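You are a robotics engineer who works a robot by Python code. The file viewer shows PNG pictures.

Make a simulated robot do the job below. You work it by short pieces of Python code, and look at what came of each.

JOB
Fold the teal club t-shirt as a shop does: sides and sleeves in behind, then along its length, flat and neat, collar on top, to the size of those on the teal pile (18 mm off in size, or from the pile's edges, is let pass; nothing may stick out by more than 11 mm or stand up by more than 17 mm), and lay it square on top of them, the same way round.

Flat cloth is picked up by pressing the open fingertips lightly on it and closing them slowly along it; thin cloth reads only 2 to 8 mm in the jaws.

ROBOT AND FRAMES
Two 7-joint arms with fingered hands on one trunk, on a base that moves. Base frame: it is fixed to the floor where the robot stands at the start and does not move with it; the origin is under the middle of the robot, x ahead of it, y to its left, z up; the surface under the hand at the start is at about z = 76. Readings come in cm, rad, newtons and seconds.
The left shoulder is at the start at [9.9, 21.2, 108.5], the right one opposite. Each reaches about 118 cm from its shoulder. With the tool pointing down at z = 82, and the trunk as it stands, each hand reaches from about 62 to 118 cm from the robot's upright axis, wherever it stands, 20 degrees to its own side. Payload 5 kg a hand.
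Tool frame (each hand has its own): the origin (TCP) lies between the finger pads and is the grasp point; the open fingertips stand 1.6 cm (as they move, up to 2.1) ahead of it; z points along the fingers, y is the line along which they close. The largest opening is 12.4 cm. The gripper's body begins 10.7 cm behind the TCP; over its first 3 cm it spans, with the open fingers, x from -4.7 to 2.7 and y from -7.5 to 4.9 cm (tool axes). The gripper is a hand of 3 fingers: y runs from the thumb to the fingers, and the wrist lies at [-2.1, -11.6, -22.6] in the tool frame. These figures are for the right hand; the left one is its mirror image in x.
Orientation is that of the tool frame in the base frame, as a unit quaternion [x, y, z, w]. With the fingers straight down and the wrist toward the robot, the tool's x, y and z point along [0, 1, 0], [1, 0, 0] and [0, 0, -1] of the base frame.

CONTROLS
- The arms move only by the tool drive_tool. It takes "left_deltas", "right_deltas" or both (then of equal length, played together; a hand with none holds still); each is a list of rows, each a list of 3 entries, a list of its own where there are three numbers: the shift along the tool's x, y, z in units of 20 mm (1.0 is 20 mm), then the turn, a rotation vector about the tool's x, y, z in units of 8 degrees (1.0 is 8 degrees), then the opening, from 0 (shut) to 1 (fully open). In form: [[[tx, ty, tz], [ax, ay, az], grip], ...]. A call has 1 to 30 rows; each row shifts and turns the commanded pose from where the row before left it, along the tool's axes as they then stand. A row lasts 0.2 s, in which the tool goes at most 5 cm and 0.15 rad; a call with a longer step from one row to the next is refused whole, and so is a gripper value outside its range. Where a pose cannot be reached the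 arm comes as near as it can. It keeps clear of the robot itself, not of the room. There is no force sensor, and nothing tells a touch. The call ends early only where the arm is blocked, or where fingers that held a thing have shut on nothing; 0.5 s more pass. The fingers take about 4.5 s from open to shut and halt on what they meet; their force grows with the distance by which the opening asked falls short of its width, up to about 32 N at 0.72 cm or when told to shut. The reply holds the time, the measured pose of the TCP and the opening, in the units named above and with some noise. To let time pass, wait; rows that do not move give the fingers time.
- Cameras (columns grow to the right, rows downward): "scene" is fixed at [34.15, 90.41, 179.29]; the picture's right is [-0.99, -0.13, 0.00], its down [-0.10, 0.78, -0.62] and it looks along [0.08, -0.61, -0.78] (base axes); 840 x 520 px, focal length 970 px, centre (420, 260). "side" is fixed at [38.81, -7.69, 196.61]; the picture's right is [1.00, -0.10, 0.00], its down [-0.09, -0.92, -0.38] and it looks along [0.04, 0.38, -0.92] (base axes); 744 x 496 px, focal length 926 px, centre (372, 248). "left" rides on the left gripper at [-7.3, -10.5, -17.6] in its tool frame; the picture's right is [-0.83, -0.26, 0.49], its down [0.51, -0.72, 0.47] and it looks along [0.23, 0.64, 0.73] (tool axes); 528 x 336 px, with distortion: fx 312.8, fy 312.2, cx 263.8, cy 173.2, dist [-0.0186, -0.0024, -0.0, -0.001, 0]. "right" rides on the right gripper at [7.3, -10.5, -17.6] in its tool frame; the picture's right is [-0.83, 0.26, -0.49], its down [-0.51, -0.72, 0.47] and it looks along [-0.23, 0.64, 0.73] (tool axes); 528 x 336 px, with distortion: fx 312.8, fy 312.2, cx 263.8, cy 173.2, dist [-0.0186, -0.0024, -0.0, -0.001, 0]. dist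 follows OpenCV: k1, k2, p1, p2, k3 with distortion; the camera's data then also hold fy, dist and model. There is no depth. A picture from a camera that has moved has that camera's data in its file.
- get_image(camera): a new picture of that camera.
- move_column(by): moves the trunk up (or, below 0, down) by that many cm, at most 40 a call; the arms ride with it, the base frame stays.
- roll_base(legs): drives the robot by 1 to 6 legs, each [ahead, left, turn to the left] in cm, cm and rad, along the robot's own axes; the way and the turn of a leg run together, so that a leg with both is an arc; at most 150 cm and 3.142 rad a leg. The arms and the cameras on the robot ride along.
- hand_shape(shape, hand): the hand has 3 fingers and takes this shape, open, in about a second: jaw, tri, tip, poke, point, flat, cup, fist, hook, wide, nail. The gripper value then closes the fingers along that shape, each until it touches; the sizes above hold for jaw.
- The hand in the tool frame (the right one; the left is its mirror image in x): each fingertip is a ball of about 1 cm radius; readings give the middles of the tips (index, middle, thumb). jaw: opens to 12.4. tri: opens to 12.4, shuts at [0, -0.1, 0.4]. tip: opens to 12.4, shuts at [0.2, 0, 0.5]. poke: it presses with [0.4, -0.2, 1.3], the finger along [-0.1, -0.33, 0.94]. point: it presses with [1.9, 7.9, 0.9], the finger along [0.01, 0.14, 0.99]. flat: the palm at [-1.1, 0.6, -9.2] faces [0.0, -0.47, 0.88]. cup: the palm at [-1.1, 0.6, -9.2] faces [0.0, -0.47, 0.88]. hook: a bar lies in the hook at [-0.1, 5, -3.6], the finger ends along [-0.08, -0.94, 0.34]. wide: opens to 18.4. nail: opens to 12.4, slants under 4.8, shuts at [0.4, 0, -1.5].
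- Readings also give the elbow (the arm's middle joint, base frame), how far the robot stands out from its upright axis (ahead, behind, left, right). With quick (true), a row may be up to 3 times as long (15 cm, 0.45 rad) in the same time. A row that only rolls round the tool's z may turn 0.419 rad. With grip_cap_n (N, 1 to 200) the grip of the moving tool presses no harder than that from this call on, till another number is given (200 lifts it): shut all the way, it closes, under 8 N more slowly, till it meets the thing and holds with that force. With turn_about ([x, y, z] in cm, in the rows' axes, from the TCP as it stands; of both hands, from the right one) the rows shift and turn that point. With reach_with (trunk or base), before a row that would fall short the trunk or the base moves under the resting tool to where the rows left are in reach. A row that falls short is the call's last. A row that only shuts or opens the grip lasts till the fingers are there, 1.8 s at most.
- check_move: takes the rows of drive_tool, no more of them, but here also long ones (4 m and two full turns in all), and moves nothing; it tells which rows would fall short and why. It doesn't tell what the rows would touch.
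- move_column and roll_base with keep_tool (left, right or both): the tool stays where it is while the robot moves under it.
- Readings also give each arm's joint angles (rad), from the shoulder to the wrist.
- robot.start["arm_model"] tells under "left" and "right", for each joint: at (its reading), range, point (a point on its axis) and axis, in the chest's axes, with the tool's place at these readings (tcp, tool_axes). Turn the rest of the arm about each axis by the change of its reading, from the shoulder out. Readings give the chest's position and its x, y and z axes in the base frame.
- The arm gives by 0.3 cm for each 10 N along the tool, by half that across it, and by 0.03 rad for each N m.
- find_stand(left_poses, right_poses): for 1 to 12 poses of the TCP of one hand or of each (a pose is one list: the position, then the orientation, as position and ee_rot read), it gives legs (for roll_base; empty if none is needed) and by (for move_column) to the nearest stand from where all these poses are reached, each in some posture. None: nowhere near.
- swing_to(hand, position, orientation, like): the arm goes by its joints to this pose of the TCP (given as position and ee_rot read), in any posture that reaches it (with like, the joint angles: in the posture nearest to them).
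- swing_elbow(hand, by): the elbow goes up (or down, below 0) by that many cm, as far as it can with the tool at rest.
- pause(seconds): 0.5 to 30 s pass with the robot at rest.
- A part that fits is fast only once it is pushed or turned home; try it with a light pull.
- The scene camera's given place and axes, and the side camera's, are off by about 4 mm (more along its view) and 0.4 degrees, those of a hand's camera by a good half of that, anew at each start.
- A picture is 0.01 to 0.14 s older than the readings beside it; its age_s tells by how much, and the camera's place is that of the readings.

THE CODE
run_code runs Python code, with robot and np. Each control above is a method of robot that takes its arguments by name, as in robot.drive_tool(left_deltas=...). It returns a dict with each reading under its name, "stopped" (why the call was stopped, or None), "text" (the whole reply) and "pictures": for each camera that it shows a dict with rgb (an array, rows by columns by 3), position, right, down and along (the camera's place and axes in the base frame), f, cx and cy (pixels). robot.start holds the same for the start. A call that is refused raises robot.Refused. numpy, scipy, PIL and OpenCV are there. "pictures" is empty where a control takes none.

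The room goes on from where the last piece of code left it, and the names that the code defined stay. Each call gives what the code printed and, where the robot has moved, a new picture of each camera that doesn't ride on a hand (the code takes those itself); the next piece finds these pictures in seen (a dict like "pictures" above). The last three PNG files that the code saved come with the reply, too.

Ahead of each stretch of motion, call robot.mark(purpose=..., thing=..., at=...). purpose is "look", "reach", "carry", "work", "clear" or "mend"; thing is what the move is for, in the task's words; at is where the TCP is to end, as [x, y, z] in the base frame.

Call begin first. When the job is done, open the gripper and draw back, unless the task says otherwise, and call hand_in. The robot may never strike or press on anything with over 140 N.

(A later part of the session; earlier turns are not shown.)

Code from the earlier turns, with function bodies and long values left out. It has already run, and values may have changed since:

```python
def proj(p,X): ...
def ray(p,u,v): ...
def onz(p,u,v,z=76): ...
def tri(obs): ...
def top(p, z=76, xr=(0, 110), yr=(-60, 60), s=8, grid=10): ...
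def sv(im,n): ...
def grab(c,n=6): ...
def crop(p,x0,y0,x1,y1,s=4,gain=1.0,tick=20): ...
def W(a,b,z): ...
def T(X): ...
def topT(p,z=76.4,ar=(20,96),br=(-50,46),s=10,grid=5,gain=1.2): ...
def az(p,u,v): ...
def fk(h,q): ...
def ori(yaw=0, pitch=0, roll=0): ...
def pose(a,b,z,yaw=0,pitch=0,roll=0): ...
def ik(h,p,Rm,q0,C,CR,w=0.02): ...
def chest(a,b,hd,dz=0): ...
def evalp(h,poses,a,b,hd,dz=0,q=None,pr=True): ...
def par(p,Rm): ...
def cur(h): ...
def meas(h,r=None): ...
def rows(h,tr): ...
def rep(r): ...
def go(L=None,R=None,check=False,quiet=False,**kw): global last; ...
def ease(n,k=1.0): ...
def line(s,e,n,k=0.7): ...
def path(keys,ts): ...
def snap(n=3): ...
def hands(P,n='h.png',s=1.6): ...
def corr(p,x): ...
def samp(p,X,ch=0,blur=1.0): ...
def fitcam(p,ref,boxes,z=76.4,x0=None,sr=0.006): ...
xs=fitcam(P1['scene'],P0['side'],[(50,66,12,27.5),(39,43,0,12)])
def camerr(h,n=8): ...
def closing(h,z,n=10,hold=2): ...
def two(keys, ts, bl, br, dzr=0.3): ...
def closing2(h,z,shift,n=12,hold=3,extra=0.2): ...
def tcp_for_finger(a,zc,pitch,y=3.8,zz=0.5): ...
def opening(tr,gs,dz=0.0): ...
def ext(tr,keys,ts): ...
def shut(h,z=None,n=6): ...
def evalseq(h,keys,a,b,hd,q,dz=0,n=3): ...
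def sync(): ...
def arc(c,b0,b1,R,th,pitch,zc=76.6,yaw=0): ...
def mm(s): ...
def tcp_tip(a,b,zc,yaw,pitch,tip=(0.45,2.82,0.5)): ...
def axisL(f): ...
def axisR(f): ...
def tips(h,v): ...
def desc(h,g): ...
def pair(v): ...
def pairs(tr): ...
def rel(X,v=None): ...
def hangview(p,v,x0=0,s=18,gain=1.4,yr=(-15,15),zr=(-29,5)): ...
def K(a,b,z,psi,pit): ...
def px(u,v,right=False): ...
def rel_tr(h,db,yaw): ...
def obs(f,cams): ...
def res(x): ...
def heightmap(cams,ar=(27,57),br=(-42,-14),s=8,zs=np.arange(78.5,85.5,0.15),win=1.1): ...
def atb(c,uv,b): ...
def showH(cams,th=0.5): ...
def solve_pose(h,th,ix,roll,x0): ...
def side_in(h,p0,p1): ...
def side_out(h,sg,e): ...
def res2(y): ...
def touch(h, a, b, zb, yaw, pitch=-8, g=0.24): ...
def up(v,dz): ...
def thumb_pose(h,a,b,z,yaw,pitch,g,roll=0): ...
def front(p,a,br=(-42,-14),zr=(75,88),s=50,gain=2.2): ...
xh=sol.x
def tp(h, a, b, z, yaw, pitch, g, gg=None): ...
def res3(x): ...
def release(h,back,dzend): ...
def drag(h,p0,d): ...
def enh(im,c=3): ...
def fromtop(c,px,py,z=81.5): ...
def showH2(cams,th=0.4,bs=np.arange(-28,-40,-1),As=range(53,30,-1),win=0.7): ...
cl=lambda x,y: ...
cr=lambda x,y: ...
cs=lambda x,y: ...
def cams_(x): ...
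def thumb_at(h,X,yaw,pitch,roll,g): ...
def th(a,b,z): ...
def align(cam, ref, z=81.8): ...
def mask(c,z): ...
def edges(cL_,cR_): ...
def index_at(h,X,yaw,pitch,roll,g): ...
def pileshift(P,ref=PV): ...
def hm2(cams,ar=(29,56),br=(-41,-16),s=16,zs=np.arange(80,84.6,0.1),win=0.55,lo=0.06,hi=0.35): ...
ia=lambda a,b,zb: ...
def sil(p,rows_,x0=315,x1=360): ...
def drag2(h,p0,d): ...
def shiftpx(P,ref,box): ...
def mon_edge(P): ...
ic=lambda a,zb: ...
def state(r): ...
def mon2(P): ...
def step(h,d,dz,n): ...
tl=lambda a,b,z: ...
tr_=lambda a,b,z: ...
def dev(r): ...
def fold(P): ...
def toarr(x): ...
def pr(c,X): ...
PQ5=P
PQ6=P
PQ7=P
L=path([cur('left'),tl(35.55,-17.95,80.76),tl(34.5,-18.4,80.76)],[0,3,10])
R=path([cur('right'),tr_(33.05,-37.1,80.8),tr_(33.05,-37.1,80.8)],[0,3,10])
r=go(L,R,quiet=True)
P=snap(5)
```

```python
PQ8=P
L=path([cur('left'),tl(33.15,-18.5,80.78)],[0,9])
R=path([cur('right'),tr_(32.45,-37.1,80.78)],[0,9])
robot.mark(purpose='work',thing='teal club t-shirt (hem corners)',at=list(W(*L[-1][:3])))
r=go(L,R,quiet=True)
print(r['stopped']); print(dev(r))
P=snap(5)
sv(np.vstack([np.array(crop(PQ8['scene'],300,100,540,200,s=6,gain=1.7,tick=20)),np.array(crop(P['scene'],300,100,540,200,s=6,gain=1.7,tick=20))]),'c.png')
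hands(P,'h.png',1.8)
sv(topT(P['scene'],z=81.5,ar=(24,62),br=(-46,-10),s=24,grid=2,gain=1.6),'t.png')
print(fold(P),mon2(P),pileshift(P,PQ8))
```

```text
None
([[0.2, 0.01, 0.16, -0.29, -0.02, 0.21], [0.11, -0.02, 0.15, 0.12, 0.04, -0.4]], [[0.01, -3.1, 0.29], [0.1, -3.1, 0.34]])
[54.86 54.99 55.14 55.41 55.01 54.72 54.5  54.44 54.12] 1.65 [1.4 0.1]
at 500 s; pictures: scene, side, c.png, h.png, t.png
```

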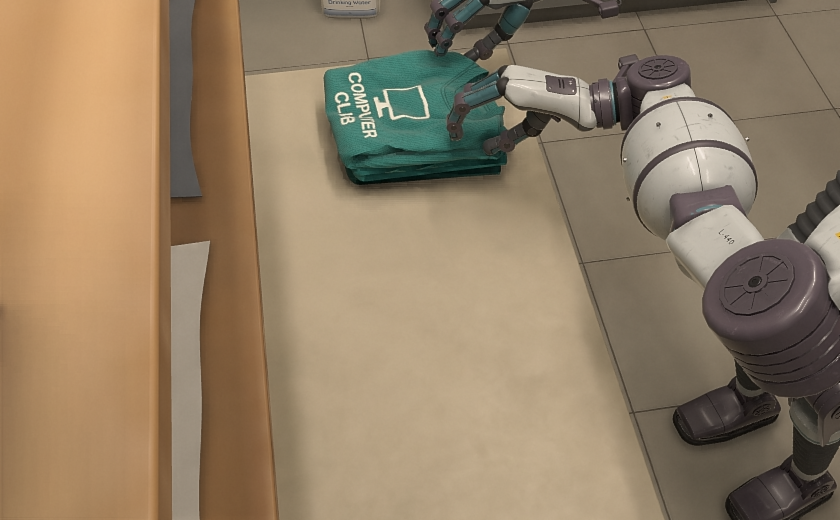

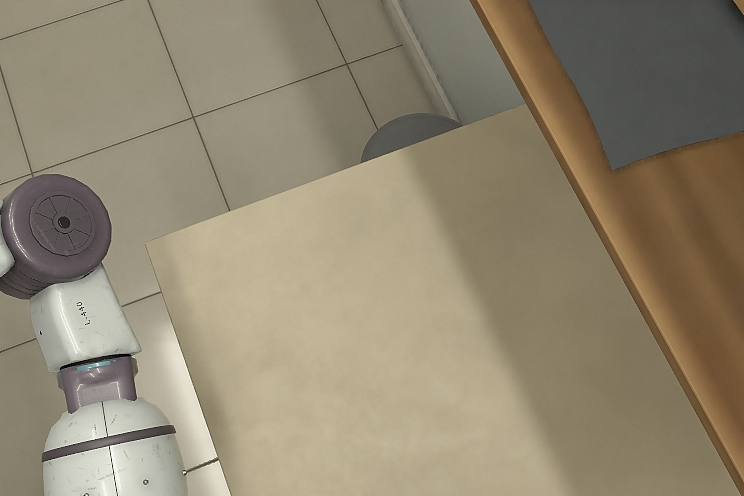

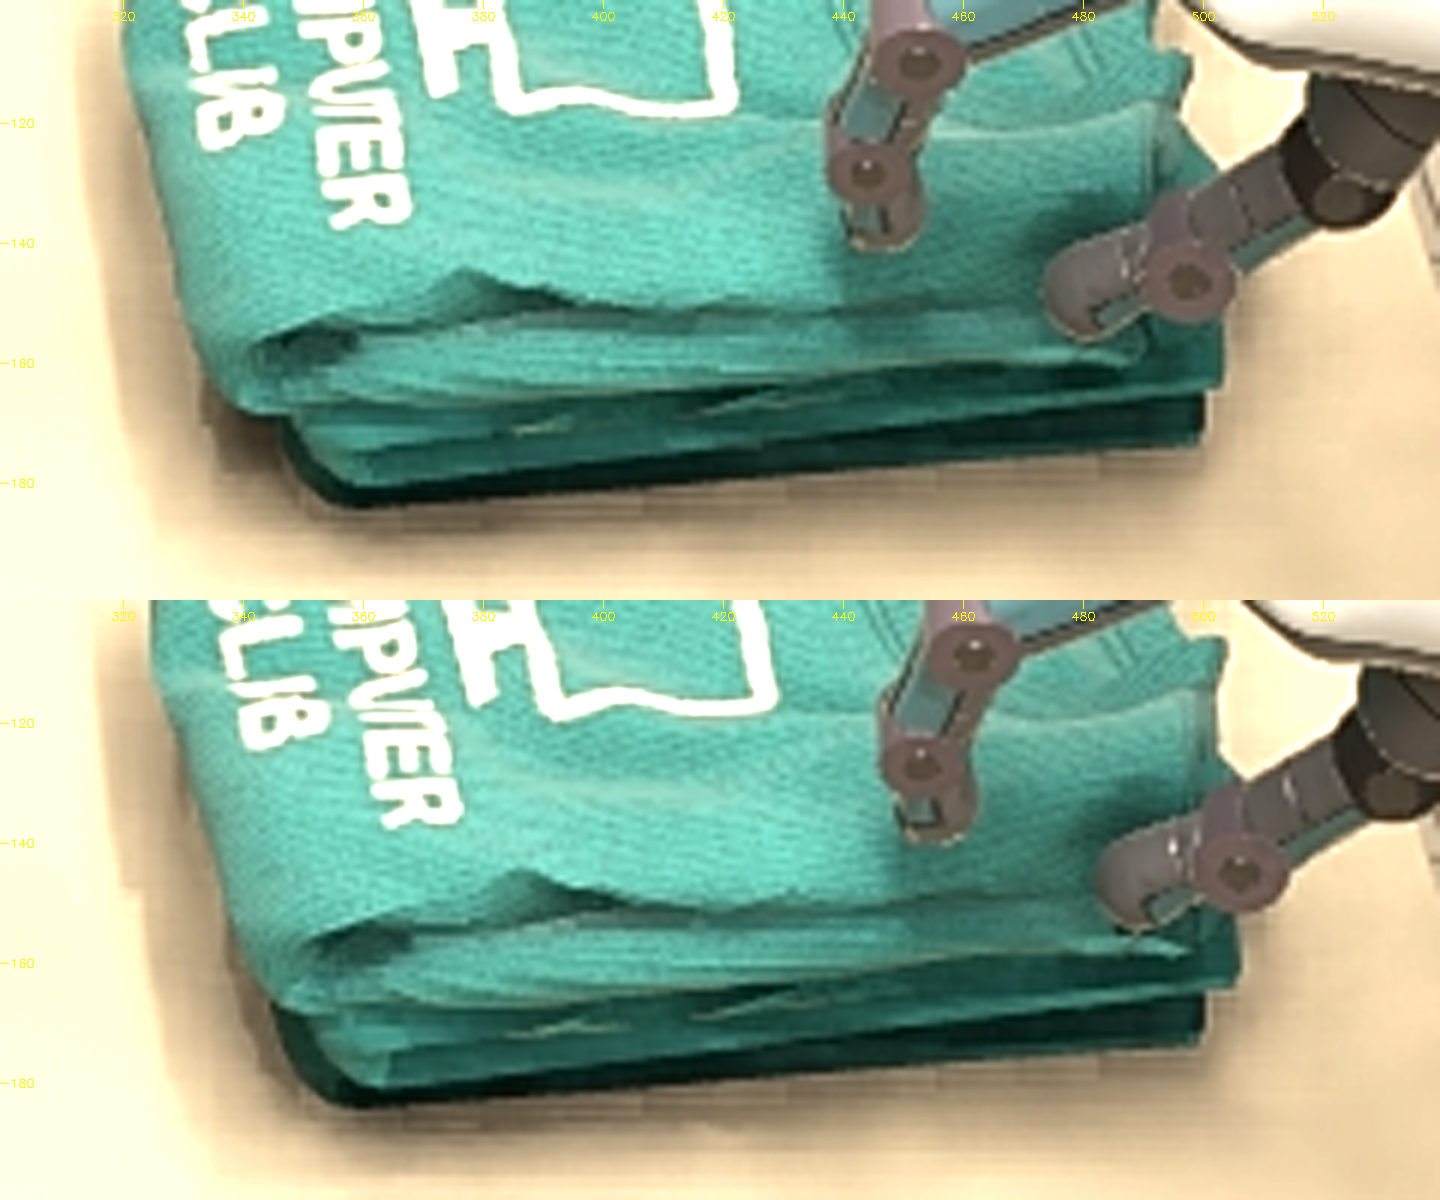

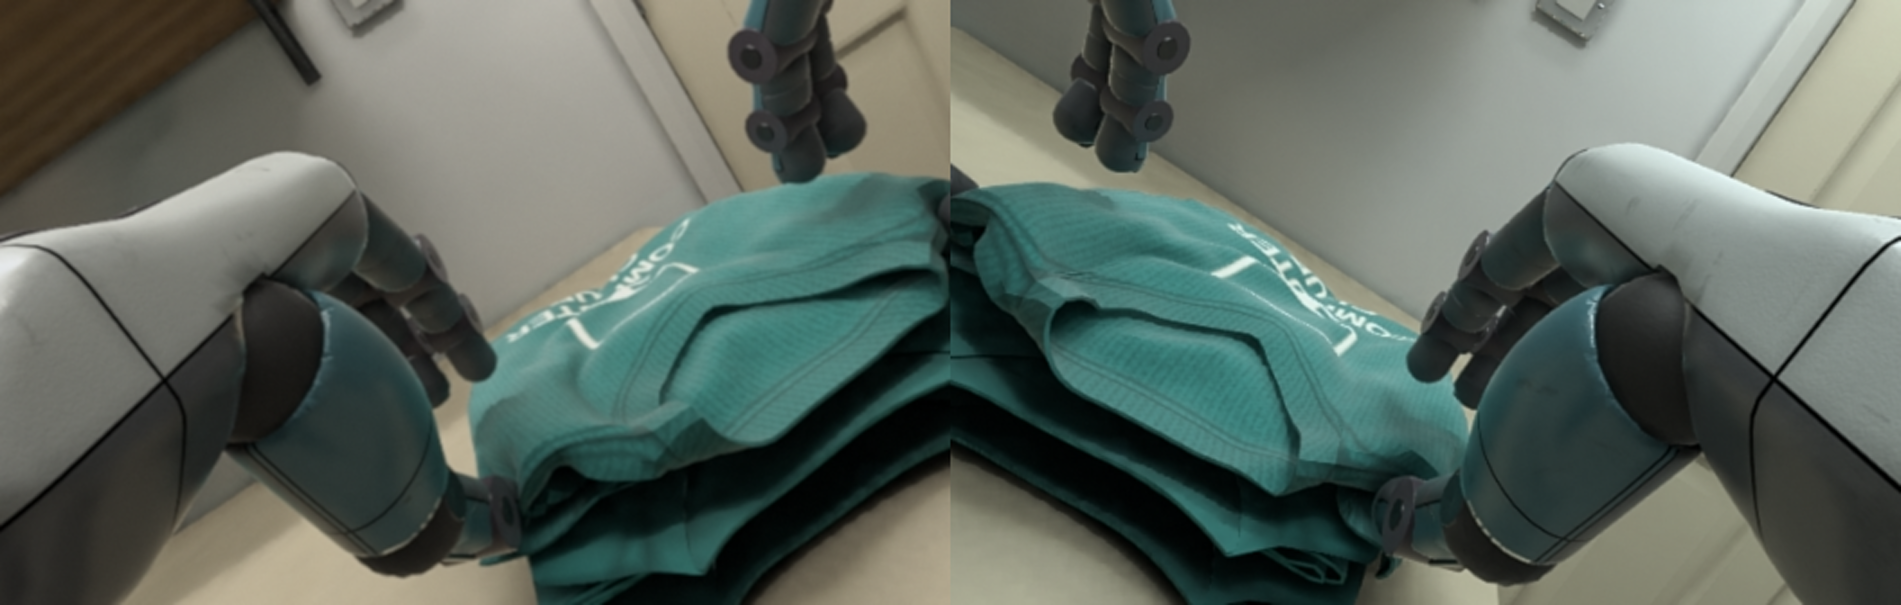

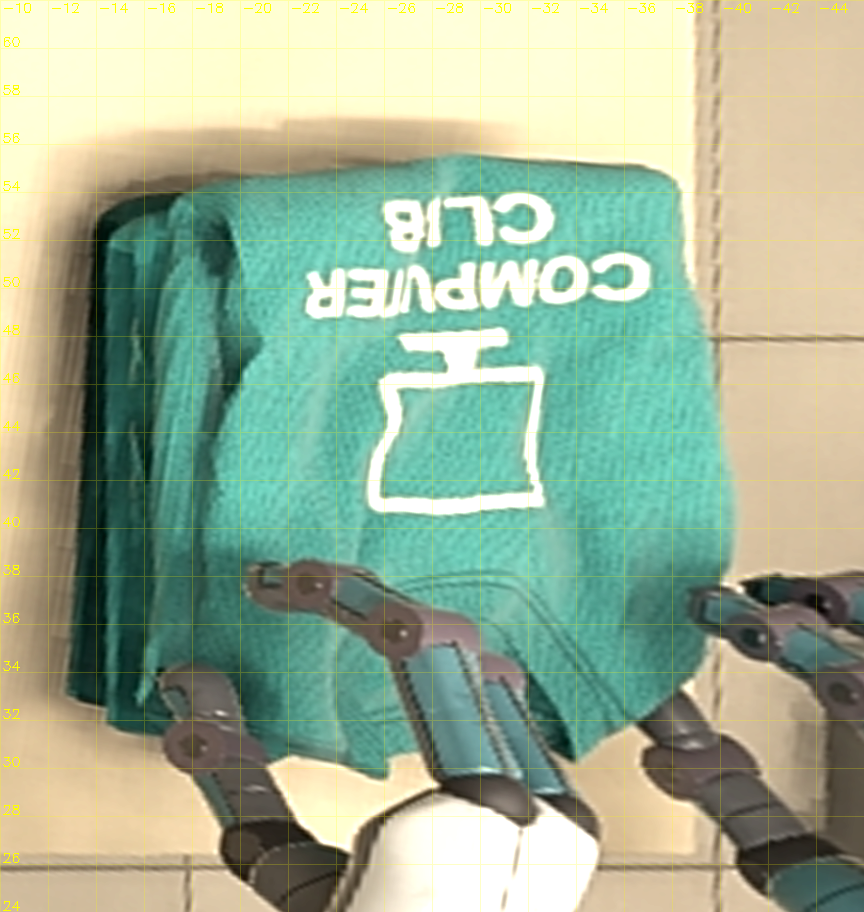

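```python
PQ9=P=snap(8)
a1=crop(P['left'],250,150,450,336,s=4.5 if False else 4,gain=1.9)
a2=crop(P['right'],78,150,278,336,s=4,gain=1.9)
sv(np.hstack([np.array(a1),np.array(a2)]),'c.png')
a1=crop(P['left'],400,70,528,240,s=5,gain=1.9)
a2=crop(P['right'],0,70,128,240,s=5,gain=1.9)
sv(np.hstack([np.array(a1),np.array(a2)]),'c2.png')
sv(crop(P['scene'],420,30,540,180,s=8,gain=1.7,tick=10),'c3.png')
```

```text
at 500 s; pictures: c.png, c2.png, c3.png
```

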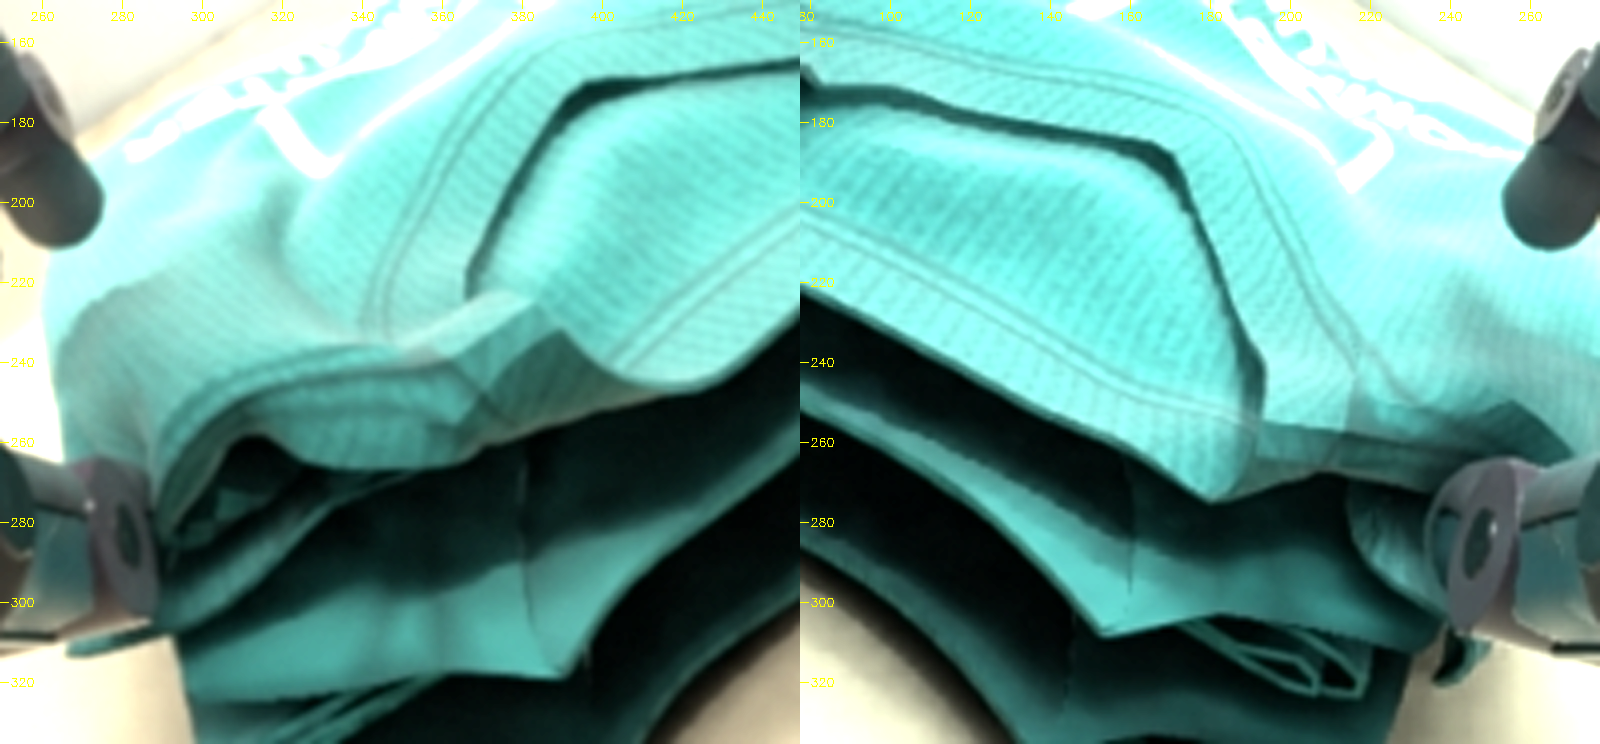

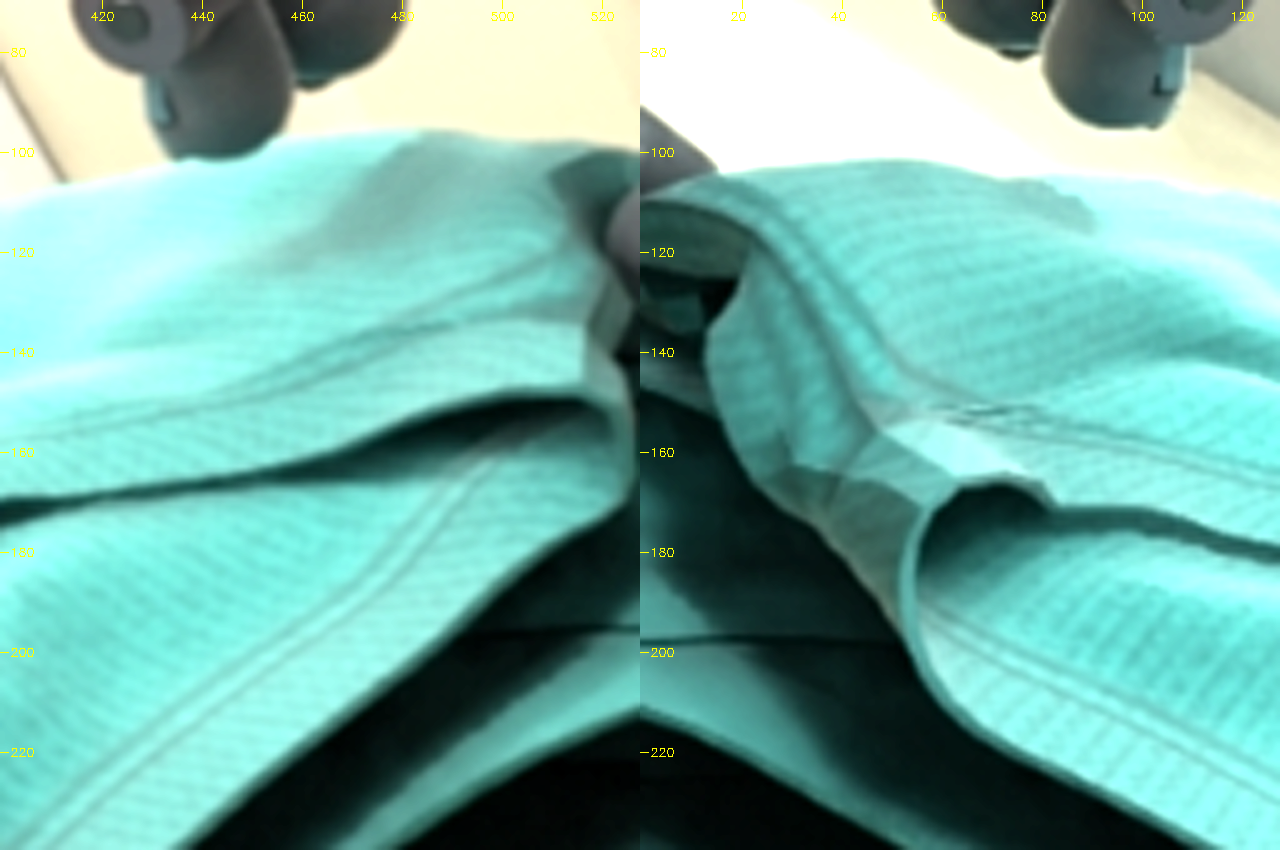

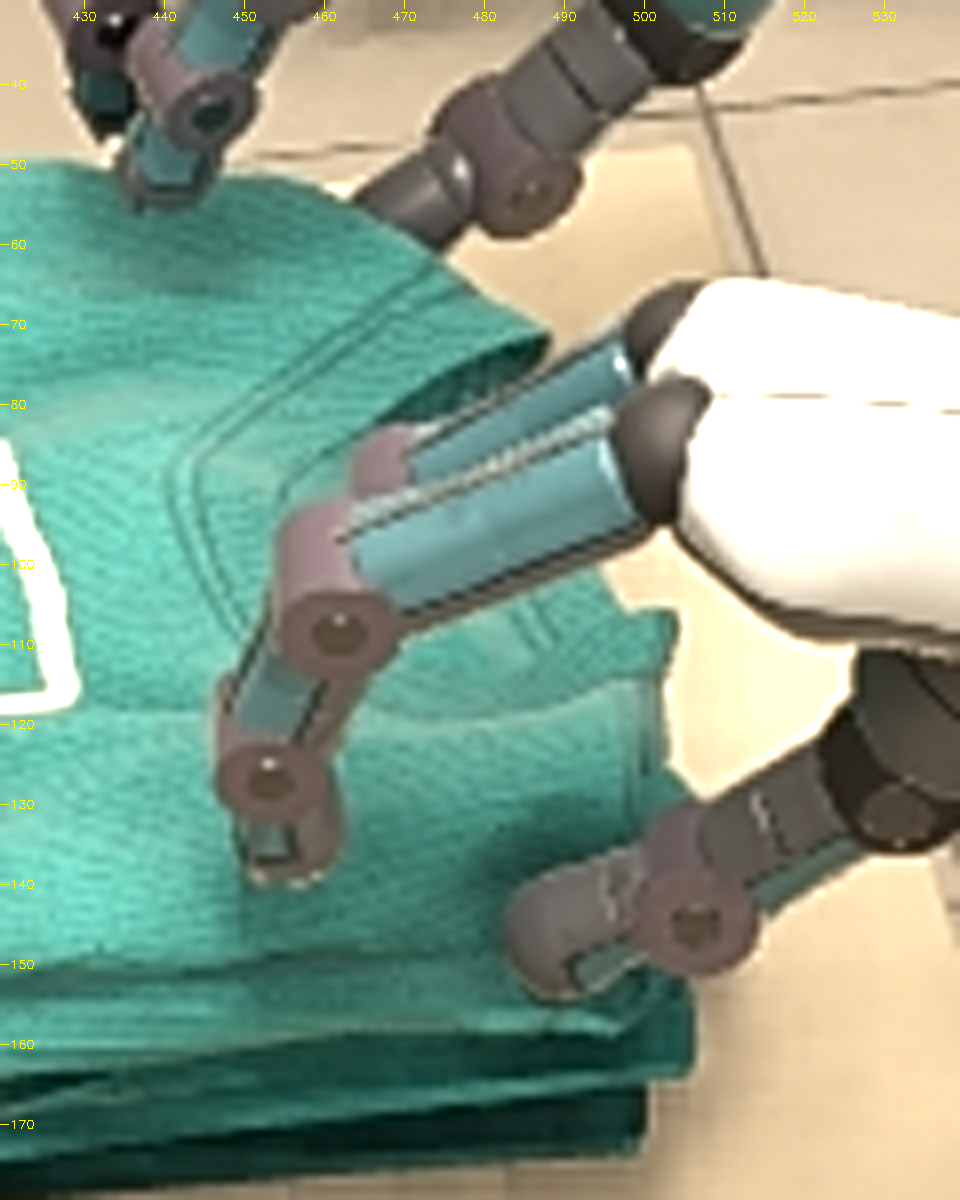

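```python
cL=corr(P['left'],xh[:6]); cR=corr(P['right'],xh[6:]); cS=corr(P['scene'],xs)
def show(n,obs):
    o=tri(obs); print(n,o if not isinstance(o,np.ndarray) else np.round(T(o),2))
show('Ltip',[(cL,383,225),(cR,63,167),(cS,504,106)])
show('Rtip',[(cL,523,152),(cR,192,256),(cS,488,72)])
show('Rtip low',[(cL,524,170),(cR,180,274)])
show('Lneck-shoulder',[(cL,360,240),(cR,46,155),(cS,500,115)])
show('pileLtip',[(cL,388,318)]+[(cS,511,112)])
show('pileRtip',[(cR,155,307),(cL,540,185)])
for z in (81,81.5,82,82.5):
    print(z,[np.round(T(onz(cS,u,v,z))[:2],1) for u,v in [(475,61),(463,55),(452,52),(430,49),(500,125),(499,140)]])
for z in (79.5,80,80.5):
    print(z,[np.round(T(onz(cR,u,v,z))[:2],1) for u,v in [(155,307),(215,275),(222,295),(238,303),(237,320),(248,308),(232,311)]],[np.round(T(onz(cL,u,v,z))[:2],1) for u,v in [(388,318),(298,322),(266,311),(292,307),(330,280)]])
```

```text
Ltip (array([ 35.65941981, -15.58192555,  82.07122463]), [array([2.7, 0.8]), array([-2.1, -2.3]), array([-0.8, -0.3])])
Rtip (array([ 38.53236699, -23.46819205,  81.32407294]), [array([-3.1, -2.9]), array([-1.3,  3. ]), array([0.1, 0.2])])
Rtip low (array([ 38.86395608, -23.32257578,  79.97191576]), [array([-0.4, -0.4]), array([-0.3,  0.5])])
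Lneck-shoulder (array([ 36.00454704, -13.99833861,  81.70028272]), [array([0.5, 0.9]), array([ 0.1, -0.6]), array([-0.2, -0.2])])
pileLtip (array([ 33.52268231, -14.58304418,  80.32382903]), [array([  3.6, -33.3]), array([5.4, 8.5])])
pileRtip (array([ 37.75058275, -23.50369934,  78.85080695]), [array([ 5.2, -8.4]), array([8.1, 6.5])])
81 [array([ 31.6, -36.8]), array([ 33.1, -38.5]), array([ 34.7, -39.4]), array([ 38. , -40.7]), array([ 30.7, -22.4]), array([ 31.5, -19.4])]
81.5 [array([ 31.7, -36.2]), array([ 33.3, -37.9]), array([ 34.8, -38.8]), array([ 38.1, -40.1]), array([ 30.8, -21.9]), array([ 31.6, -18.9])]
82 [array([ 31.8, -35.6]), array([ 33.4, -37.3]), array([ 34.9, -38.3]), array([ 38.2, -39.5]), array([ 31. , -21.4]), array([ 31.7, -18.4])]
82.5 [array([ 32. , -35.1]), array([ 33.5, -36.7]), array([ 35. , -37.7]), array([ 38.3, -38.9]), array([ 31.1, -20.9]), array([ 31.9, -17.9])]
79.5 [array([ 27.8, -33.4]), array([ 33.5, -35.4]), array([ 31.9, -36.4]), array([ 32.1, -37.5]), array([ 30.5, -37.7]), array([ 32.2, -38.2]), array([ 31. , -37.3])] [array([ 27.2, -22.6]), array([ 30.6, -18.4]), array([ 33.5, -16.4]), array([ 32.2, -18.3]), array([ 32.5, -21.1])]
80 [array([ 27.1, -33.4]), array([ 32.6, -35.4]), array([ 31. , -36.2]), array([ 31.2, -37.3]), array([ 29.7, -37.5]), array([ 31.4, -38. ]), array([ 30.2, -37.1])] [array([ 26.6, -22.5]), array([ 29.9, -18.5]), array([ 32.6, -16.7]), array([ 31.4, -18.4]), array([ 31.7, -21.1])]
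80.5 [array([ 26.5, -33.4]), array([ 31.6, -35.3]), array([ 30.2, -36.1]), array([ 30.4, -37.1]), array([ 29. , -37.3]), array([ 30.5, -37.8]), array([ 29.4, -36.9])] [array([ 26. , -22.5]), array([ 29.1, -18.7]), array([ 31.7, -16.9]), array([ 30.6, -18.6]), array([ 30.8, -21.2])]
at 500 s; pictures: none, as the robot has not moved
```

```python
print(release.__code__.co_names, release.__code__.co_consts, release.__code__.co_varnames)
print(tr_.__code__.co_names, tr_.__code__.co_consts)
def trg(a,b,z,g,h='right'):
    f=tr_ if h=='right' else tl; yaw=12 if h=='right' else -12
    v=np.array(f(a,b,z),float)
    d=np.array(thumb_at(h,np.array([a,b,z]),yaw,40,0,g))-np.array(thumb_at(h,np.array([a,b,z]),yaw,40,0,0.34))
    return v+d
for g in (0.34,0.2,0.1,0): print(np.round(trg(34.3,-38,81.2,g),2), np.round(tips('right',trg(34.3,-38,81.2,g)),2).tolist())
```

```text
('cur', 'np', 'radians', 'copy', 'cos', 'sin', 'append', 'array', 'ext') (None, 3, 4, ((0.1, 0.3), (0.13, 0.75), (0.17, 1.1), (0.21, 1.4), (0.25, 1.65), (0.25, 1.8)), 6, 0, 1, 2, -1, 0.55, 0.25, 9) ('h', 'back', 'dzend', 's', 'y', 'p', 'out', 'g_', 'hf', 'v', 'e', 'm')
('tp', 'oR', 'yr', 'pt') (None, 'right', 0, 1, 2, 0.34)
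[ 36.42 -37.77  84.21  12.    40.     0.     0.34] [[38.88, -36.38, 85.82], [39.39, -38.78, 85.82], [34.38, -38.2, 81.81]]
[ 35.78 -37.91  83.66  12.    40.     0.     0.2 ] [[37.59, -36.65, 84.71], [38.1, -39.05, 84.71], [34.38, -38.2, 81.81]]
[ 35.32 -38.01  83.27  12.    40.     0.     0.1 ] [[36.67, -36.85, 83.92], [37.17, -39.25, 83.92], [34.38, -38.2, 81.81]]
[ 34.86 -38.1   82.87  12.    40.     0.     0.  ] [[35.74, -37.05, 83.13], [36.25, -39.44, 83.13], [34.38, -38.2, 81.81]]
at 500 s; pictures: none, as the robot has not moved
```

```python
R=path([cur('right'),tr_(32.5,-37.2,81.3),tr_(33.2,-37.7,81.35),tr_(33.8,-37.95,81.2)],[0,2,4,6])
R=list(R)+[trg(33.8,-37.95,81.2,g) for g in np.linspace(0.34,0,10)[1:]]+[trg(33.8,-37.95,81.2,0)]*3
L=path([cur('left'),tl(33.25,-18.45,80.9),tl(33.25,-18.45,80.9)],[0,3,len(R)])
c=go(L,R,check=True,quiet=True); print(c['text'][:40])
robot.mark(purpose='reach',thing='teal club t-shirt (right shoulder)',at=list(W(*R[-1][:3])))
r=go(L,R,quiet=True)
print(r['stopped']); print(dev(r)); print([ (k,r[k]) for k in r if 'open' in k])
P=snap(5)
hands(P,'h.png',1.8)
sv(topT(P['scene'],z=81.5,ar=(24,62),br=(-46,-10),s=24,grid=2,gain=1.6),'t.png')
print(fold(P),mon2(P),pileshift(P,PQ9))
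```

```text
every row is in reach
left fingertips at the last pose, as now bent (base frame): [[41.5, -8.5, 85.3], [41.2, -6.0, 85.3], [36.6, -8.0, 81.4]]
right fingertips at the last pose, as now bent (base frame): [[45.8, -24.5, 84.5], [47.0, -26.7, 84.5], [41.9, -27.7, 80.7]]
every row is in reach
left fingertips at
None
([[0.0, -0.09, 0.16, -0.32, -0.21, 0.05], [0.06, -0.04, 0.02, 0.12, 0.04, -0.4]], [[-0.05, -3.17, 0.48], [-0.01, -1.16, 0.54]])
[]
[54.69 54.84 54.99 55.24 54.9  54.61 54.34 54.26 53.93] 1.19 [0.52 0.07]
at 505 s; pictures: scene, side, h.png, t.png
```

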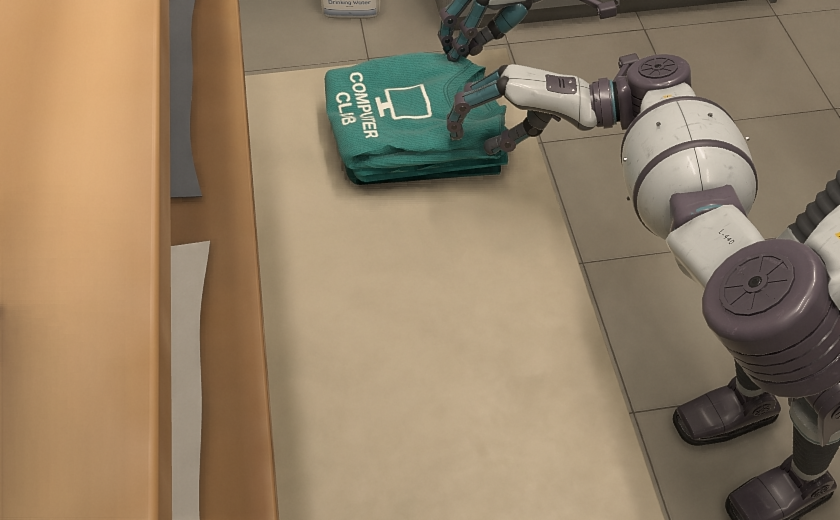

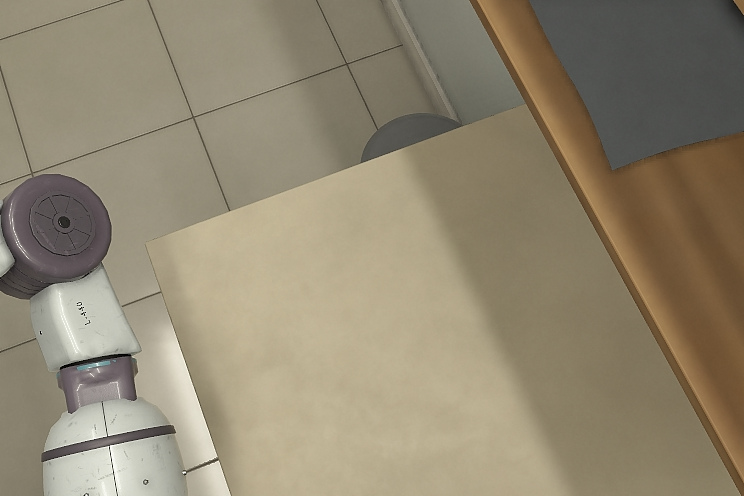

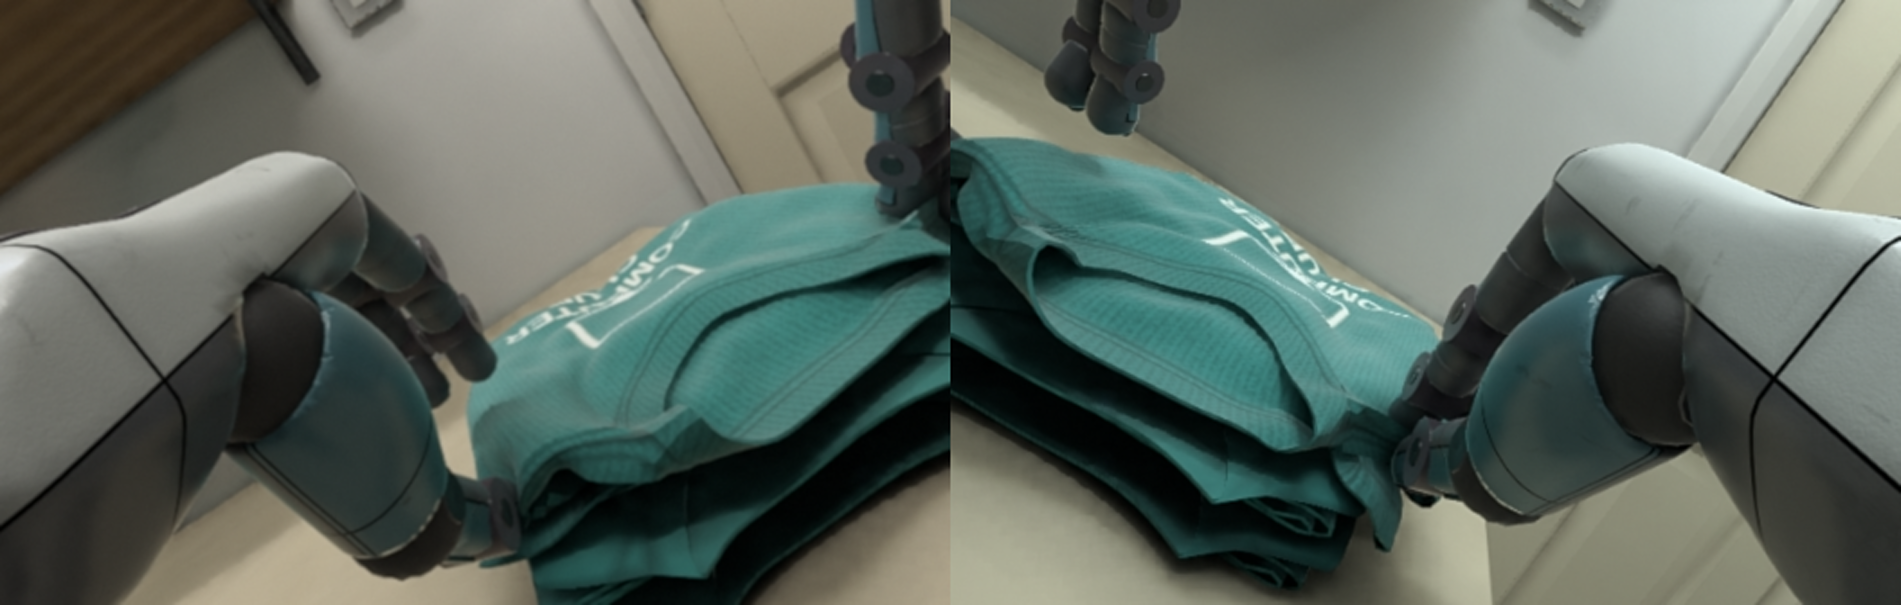

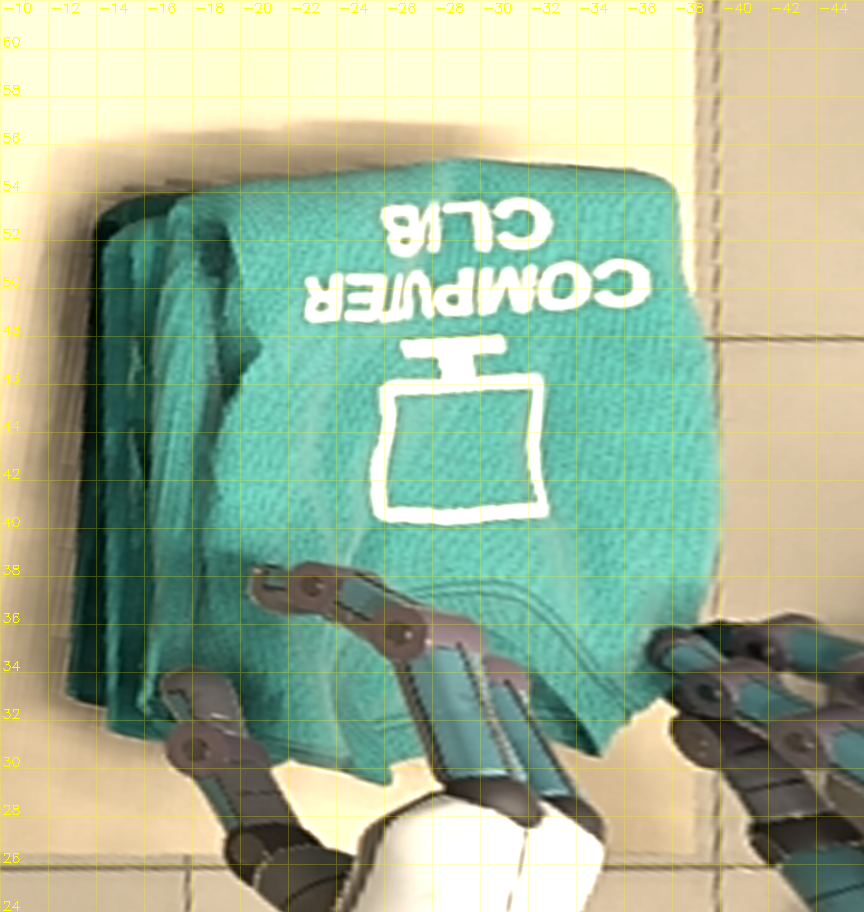

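```python
PQ10=P=snap(8)
print(r['text'][:900])
a1=crop(PQ9['right'],150,200,300,336,s=6,gain=2.4)
a2=crop(P['right'],150,200,300,336,s=6,gain=2.4)
sv(np.hstack([np.array(a1),np.array(a2)]),'c.png')
cR=corr(P['right'],xh[6:])
for z in (79,79.5,80,80.5):
    print(z,[np.round(T(onz(cR,u,v,z))[:2],1) for u,v in [(243,305),(236,300),(248,272),(216,256),(225,280),(215,293),(146,278)]])
```

```text
time_s: 504.2
left_position: [38.69, -7.83, 83.85]
left_ee_rot: [0.639, 0.69, 0.25, 0.231]
left_gripper_width: 4.16
left_shape: jaw
left_fingertips: [[-0.84, 3.09, 0.52], [1.56, 3.04, 0.45], [-0.05, -3.17, 0.48]]
left_joint angles: [1.391, 0.133, -1.958, 1.902, -0.449, -1.487, 1.756]
left_elbow: [7.39, 34.71, 104.72]
right_position: [43.91, -26.6, 82.89]
right_ee_rot: [0.479, 0.808, 0.293, 0.177]
right_gripper_width: 0.0
right_shape: jaw
right_fingertips: [[0.94, 0.29, 0.51], [-1.22, 0.3, 0.45], [-0.01, -1.16, 0.54]]
right_joint angles: [1.417, 1.583, -2.142, 2.128, -1.154, -0.972, 2.457]
right_elbow: [17.39, -66.01, 127.59]
left joints allow a turn about the tool's z of: [2.443, -2.269]
right joints allow a turn about the tool's z of: [1.222, -1.222]
trunk travel left (down, up): [-49.3, 7.0]
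robot x, y, heading: [-21.62, -8.55, 0.494]
stands out: [59.0, 26.0, 32.0, 77.0]
chest position
79 [array([ 31. , -38.8]), array([ 31.1, -38.3]), array([ 35.1, -38.7]), array([ 34.5, -36.1]), array([ 32.4, -37.3]), array([ 30.5, -37. ]), array([ 28.3, -33.4])]
79.5 [array([ 30.2, -38.6]), array([ 30.2, -38.2]), array([ 34.1, -38.5]), array([ 33.5, -36. ]), array([ 31.5, -37.2]), array([ 29.7, -36.9]), array([ 27.6, -33.5])]
80 [array([ 29.3, -38.4]), array([ 29.4, -38. ]), array([ 33. , -38.3]), array([ 32.5, -36. ]), array([ 30.5, -37. ]), array([ 28.8, -36.8]), array([ 26.8, -33.6])]
80.5 [array([ 28.5, -38.3]), array([ 28.5, -37.8]), array([ 31.9, -38.1]), array([ 31.4, -35.9]), array([ 29.6, -36.9]), array([ 28. , -36.7]), array([ 26.1, -33.7])]
at 505 s; pictures: c.png
```

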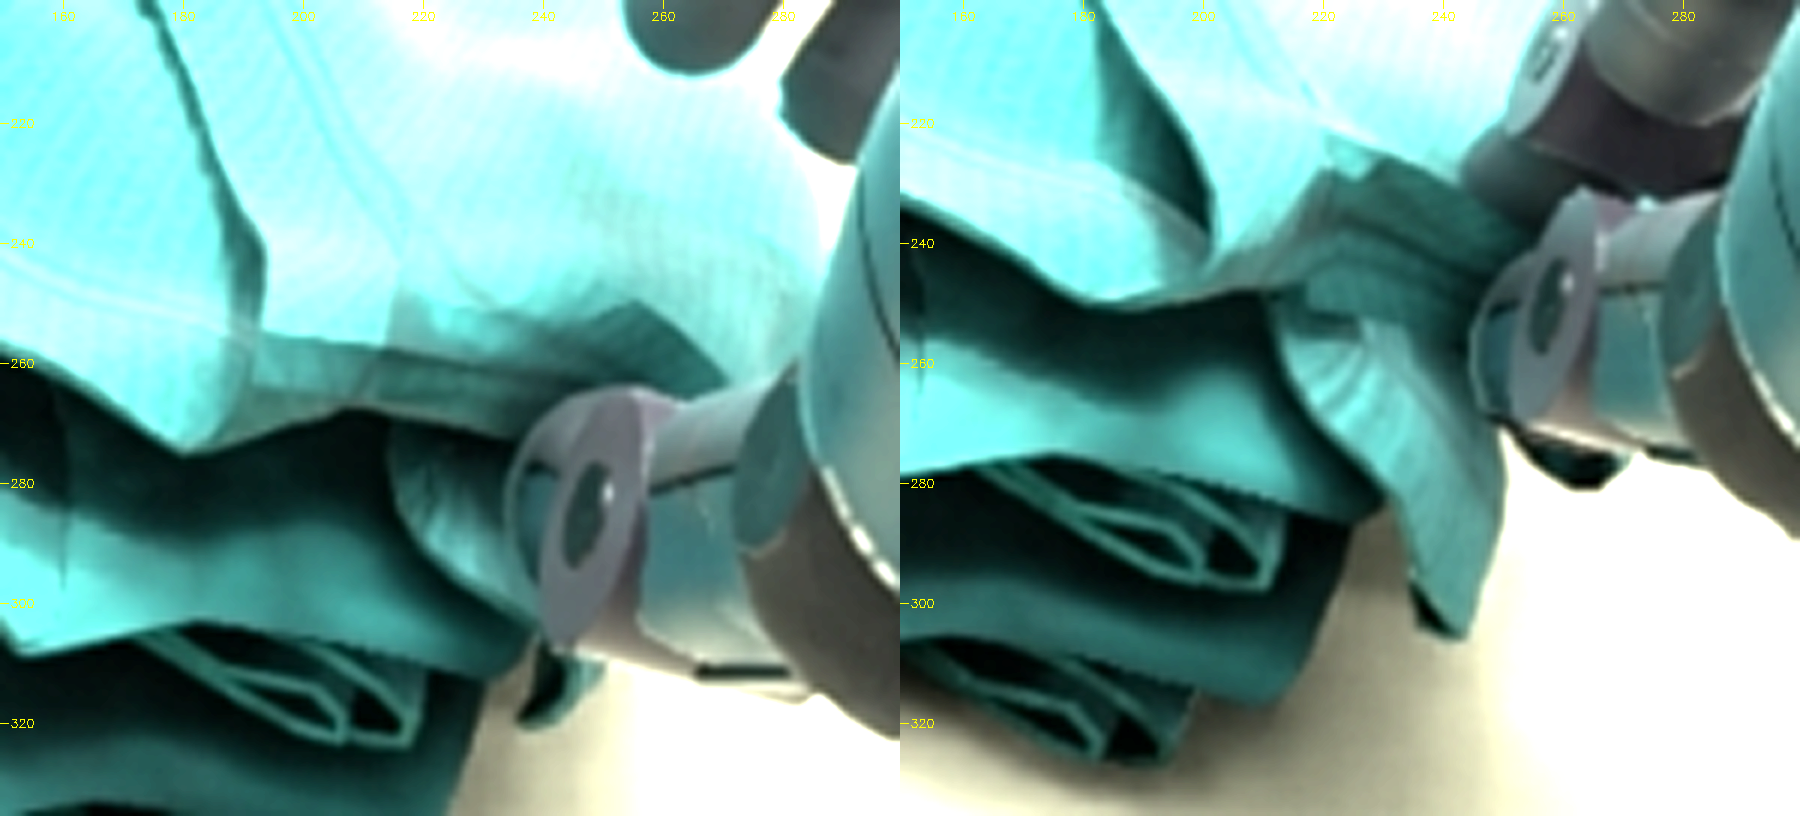

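```python
R=path([cur('right'),trg(32.8,-37.8,81.5,0)],[0,6])
robot.mark(purpose='work',thing='teal club t-shirt (right shoulder)',at=list(W(*R[-1][:3])))
r=go(None,R,quiet=True)
print(r['stopped']); print(dev(r), r['right_gripper_width'])
P=snap(5)
a1=crop(PQ10['right'],150,200,300,336,s=6,gain=2.2)
a2=crop(P['right'],150,200,300,336,s=6,gain=2.2)
sv(np.hstack([np.array(a1),np.array(a2)]),'c.png')
hands(P,'h.png',1.8)
sv(topT(P['scene'],z=81.5,ar=(24,62),br=(-46,-10),s=24,grid=2,gain=1.6),'t.png')
print(fold(P),mon2(P),pileshift(P,PQ10))
```

```text
None
([[-0.01, -0.07, 0.15, -0.3, -0.38, 0.22], [0.07, -0.02, -0.03, 0.22, 0.16, -0.37]], [[-0.05, -3.17, 0.48], [-0.14, -1.23, 0.41]]) 0.0
[54.58 54.72 54.84 54.98 54.92 54.79 54.33 54.15 53.86] 1.04 [ 0.05 -0.01]
at 507 s; pictures: scene, side, c.png, h.png, t.png
```

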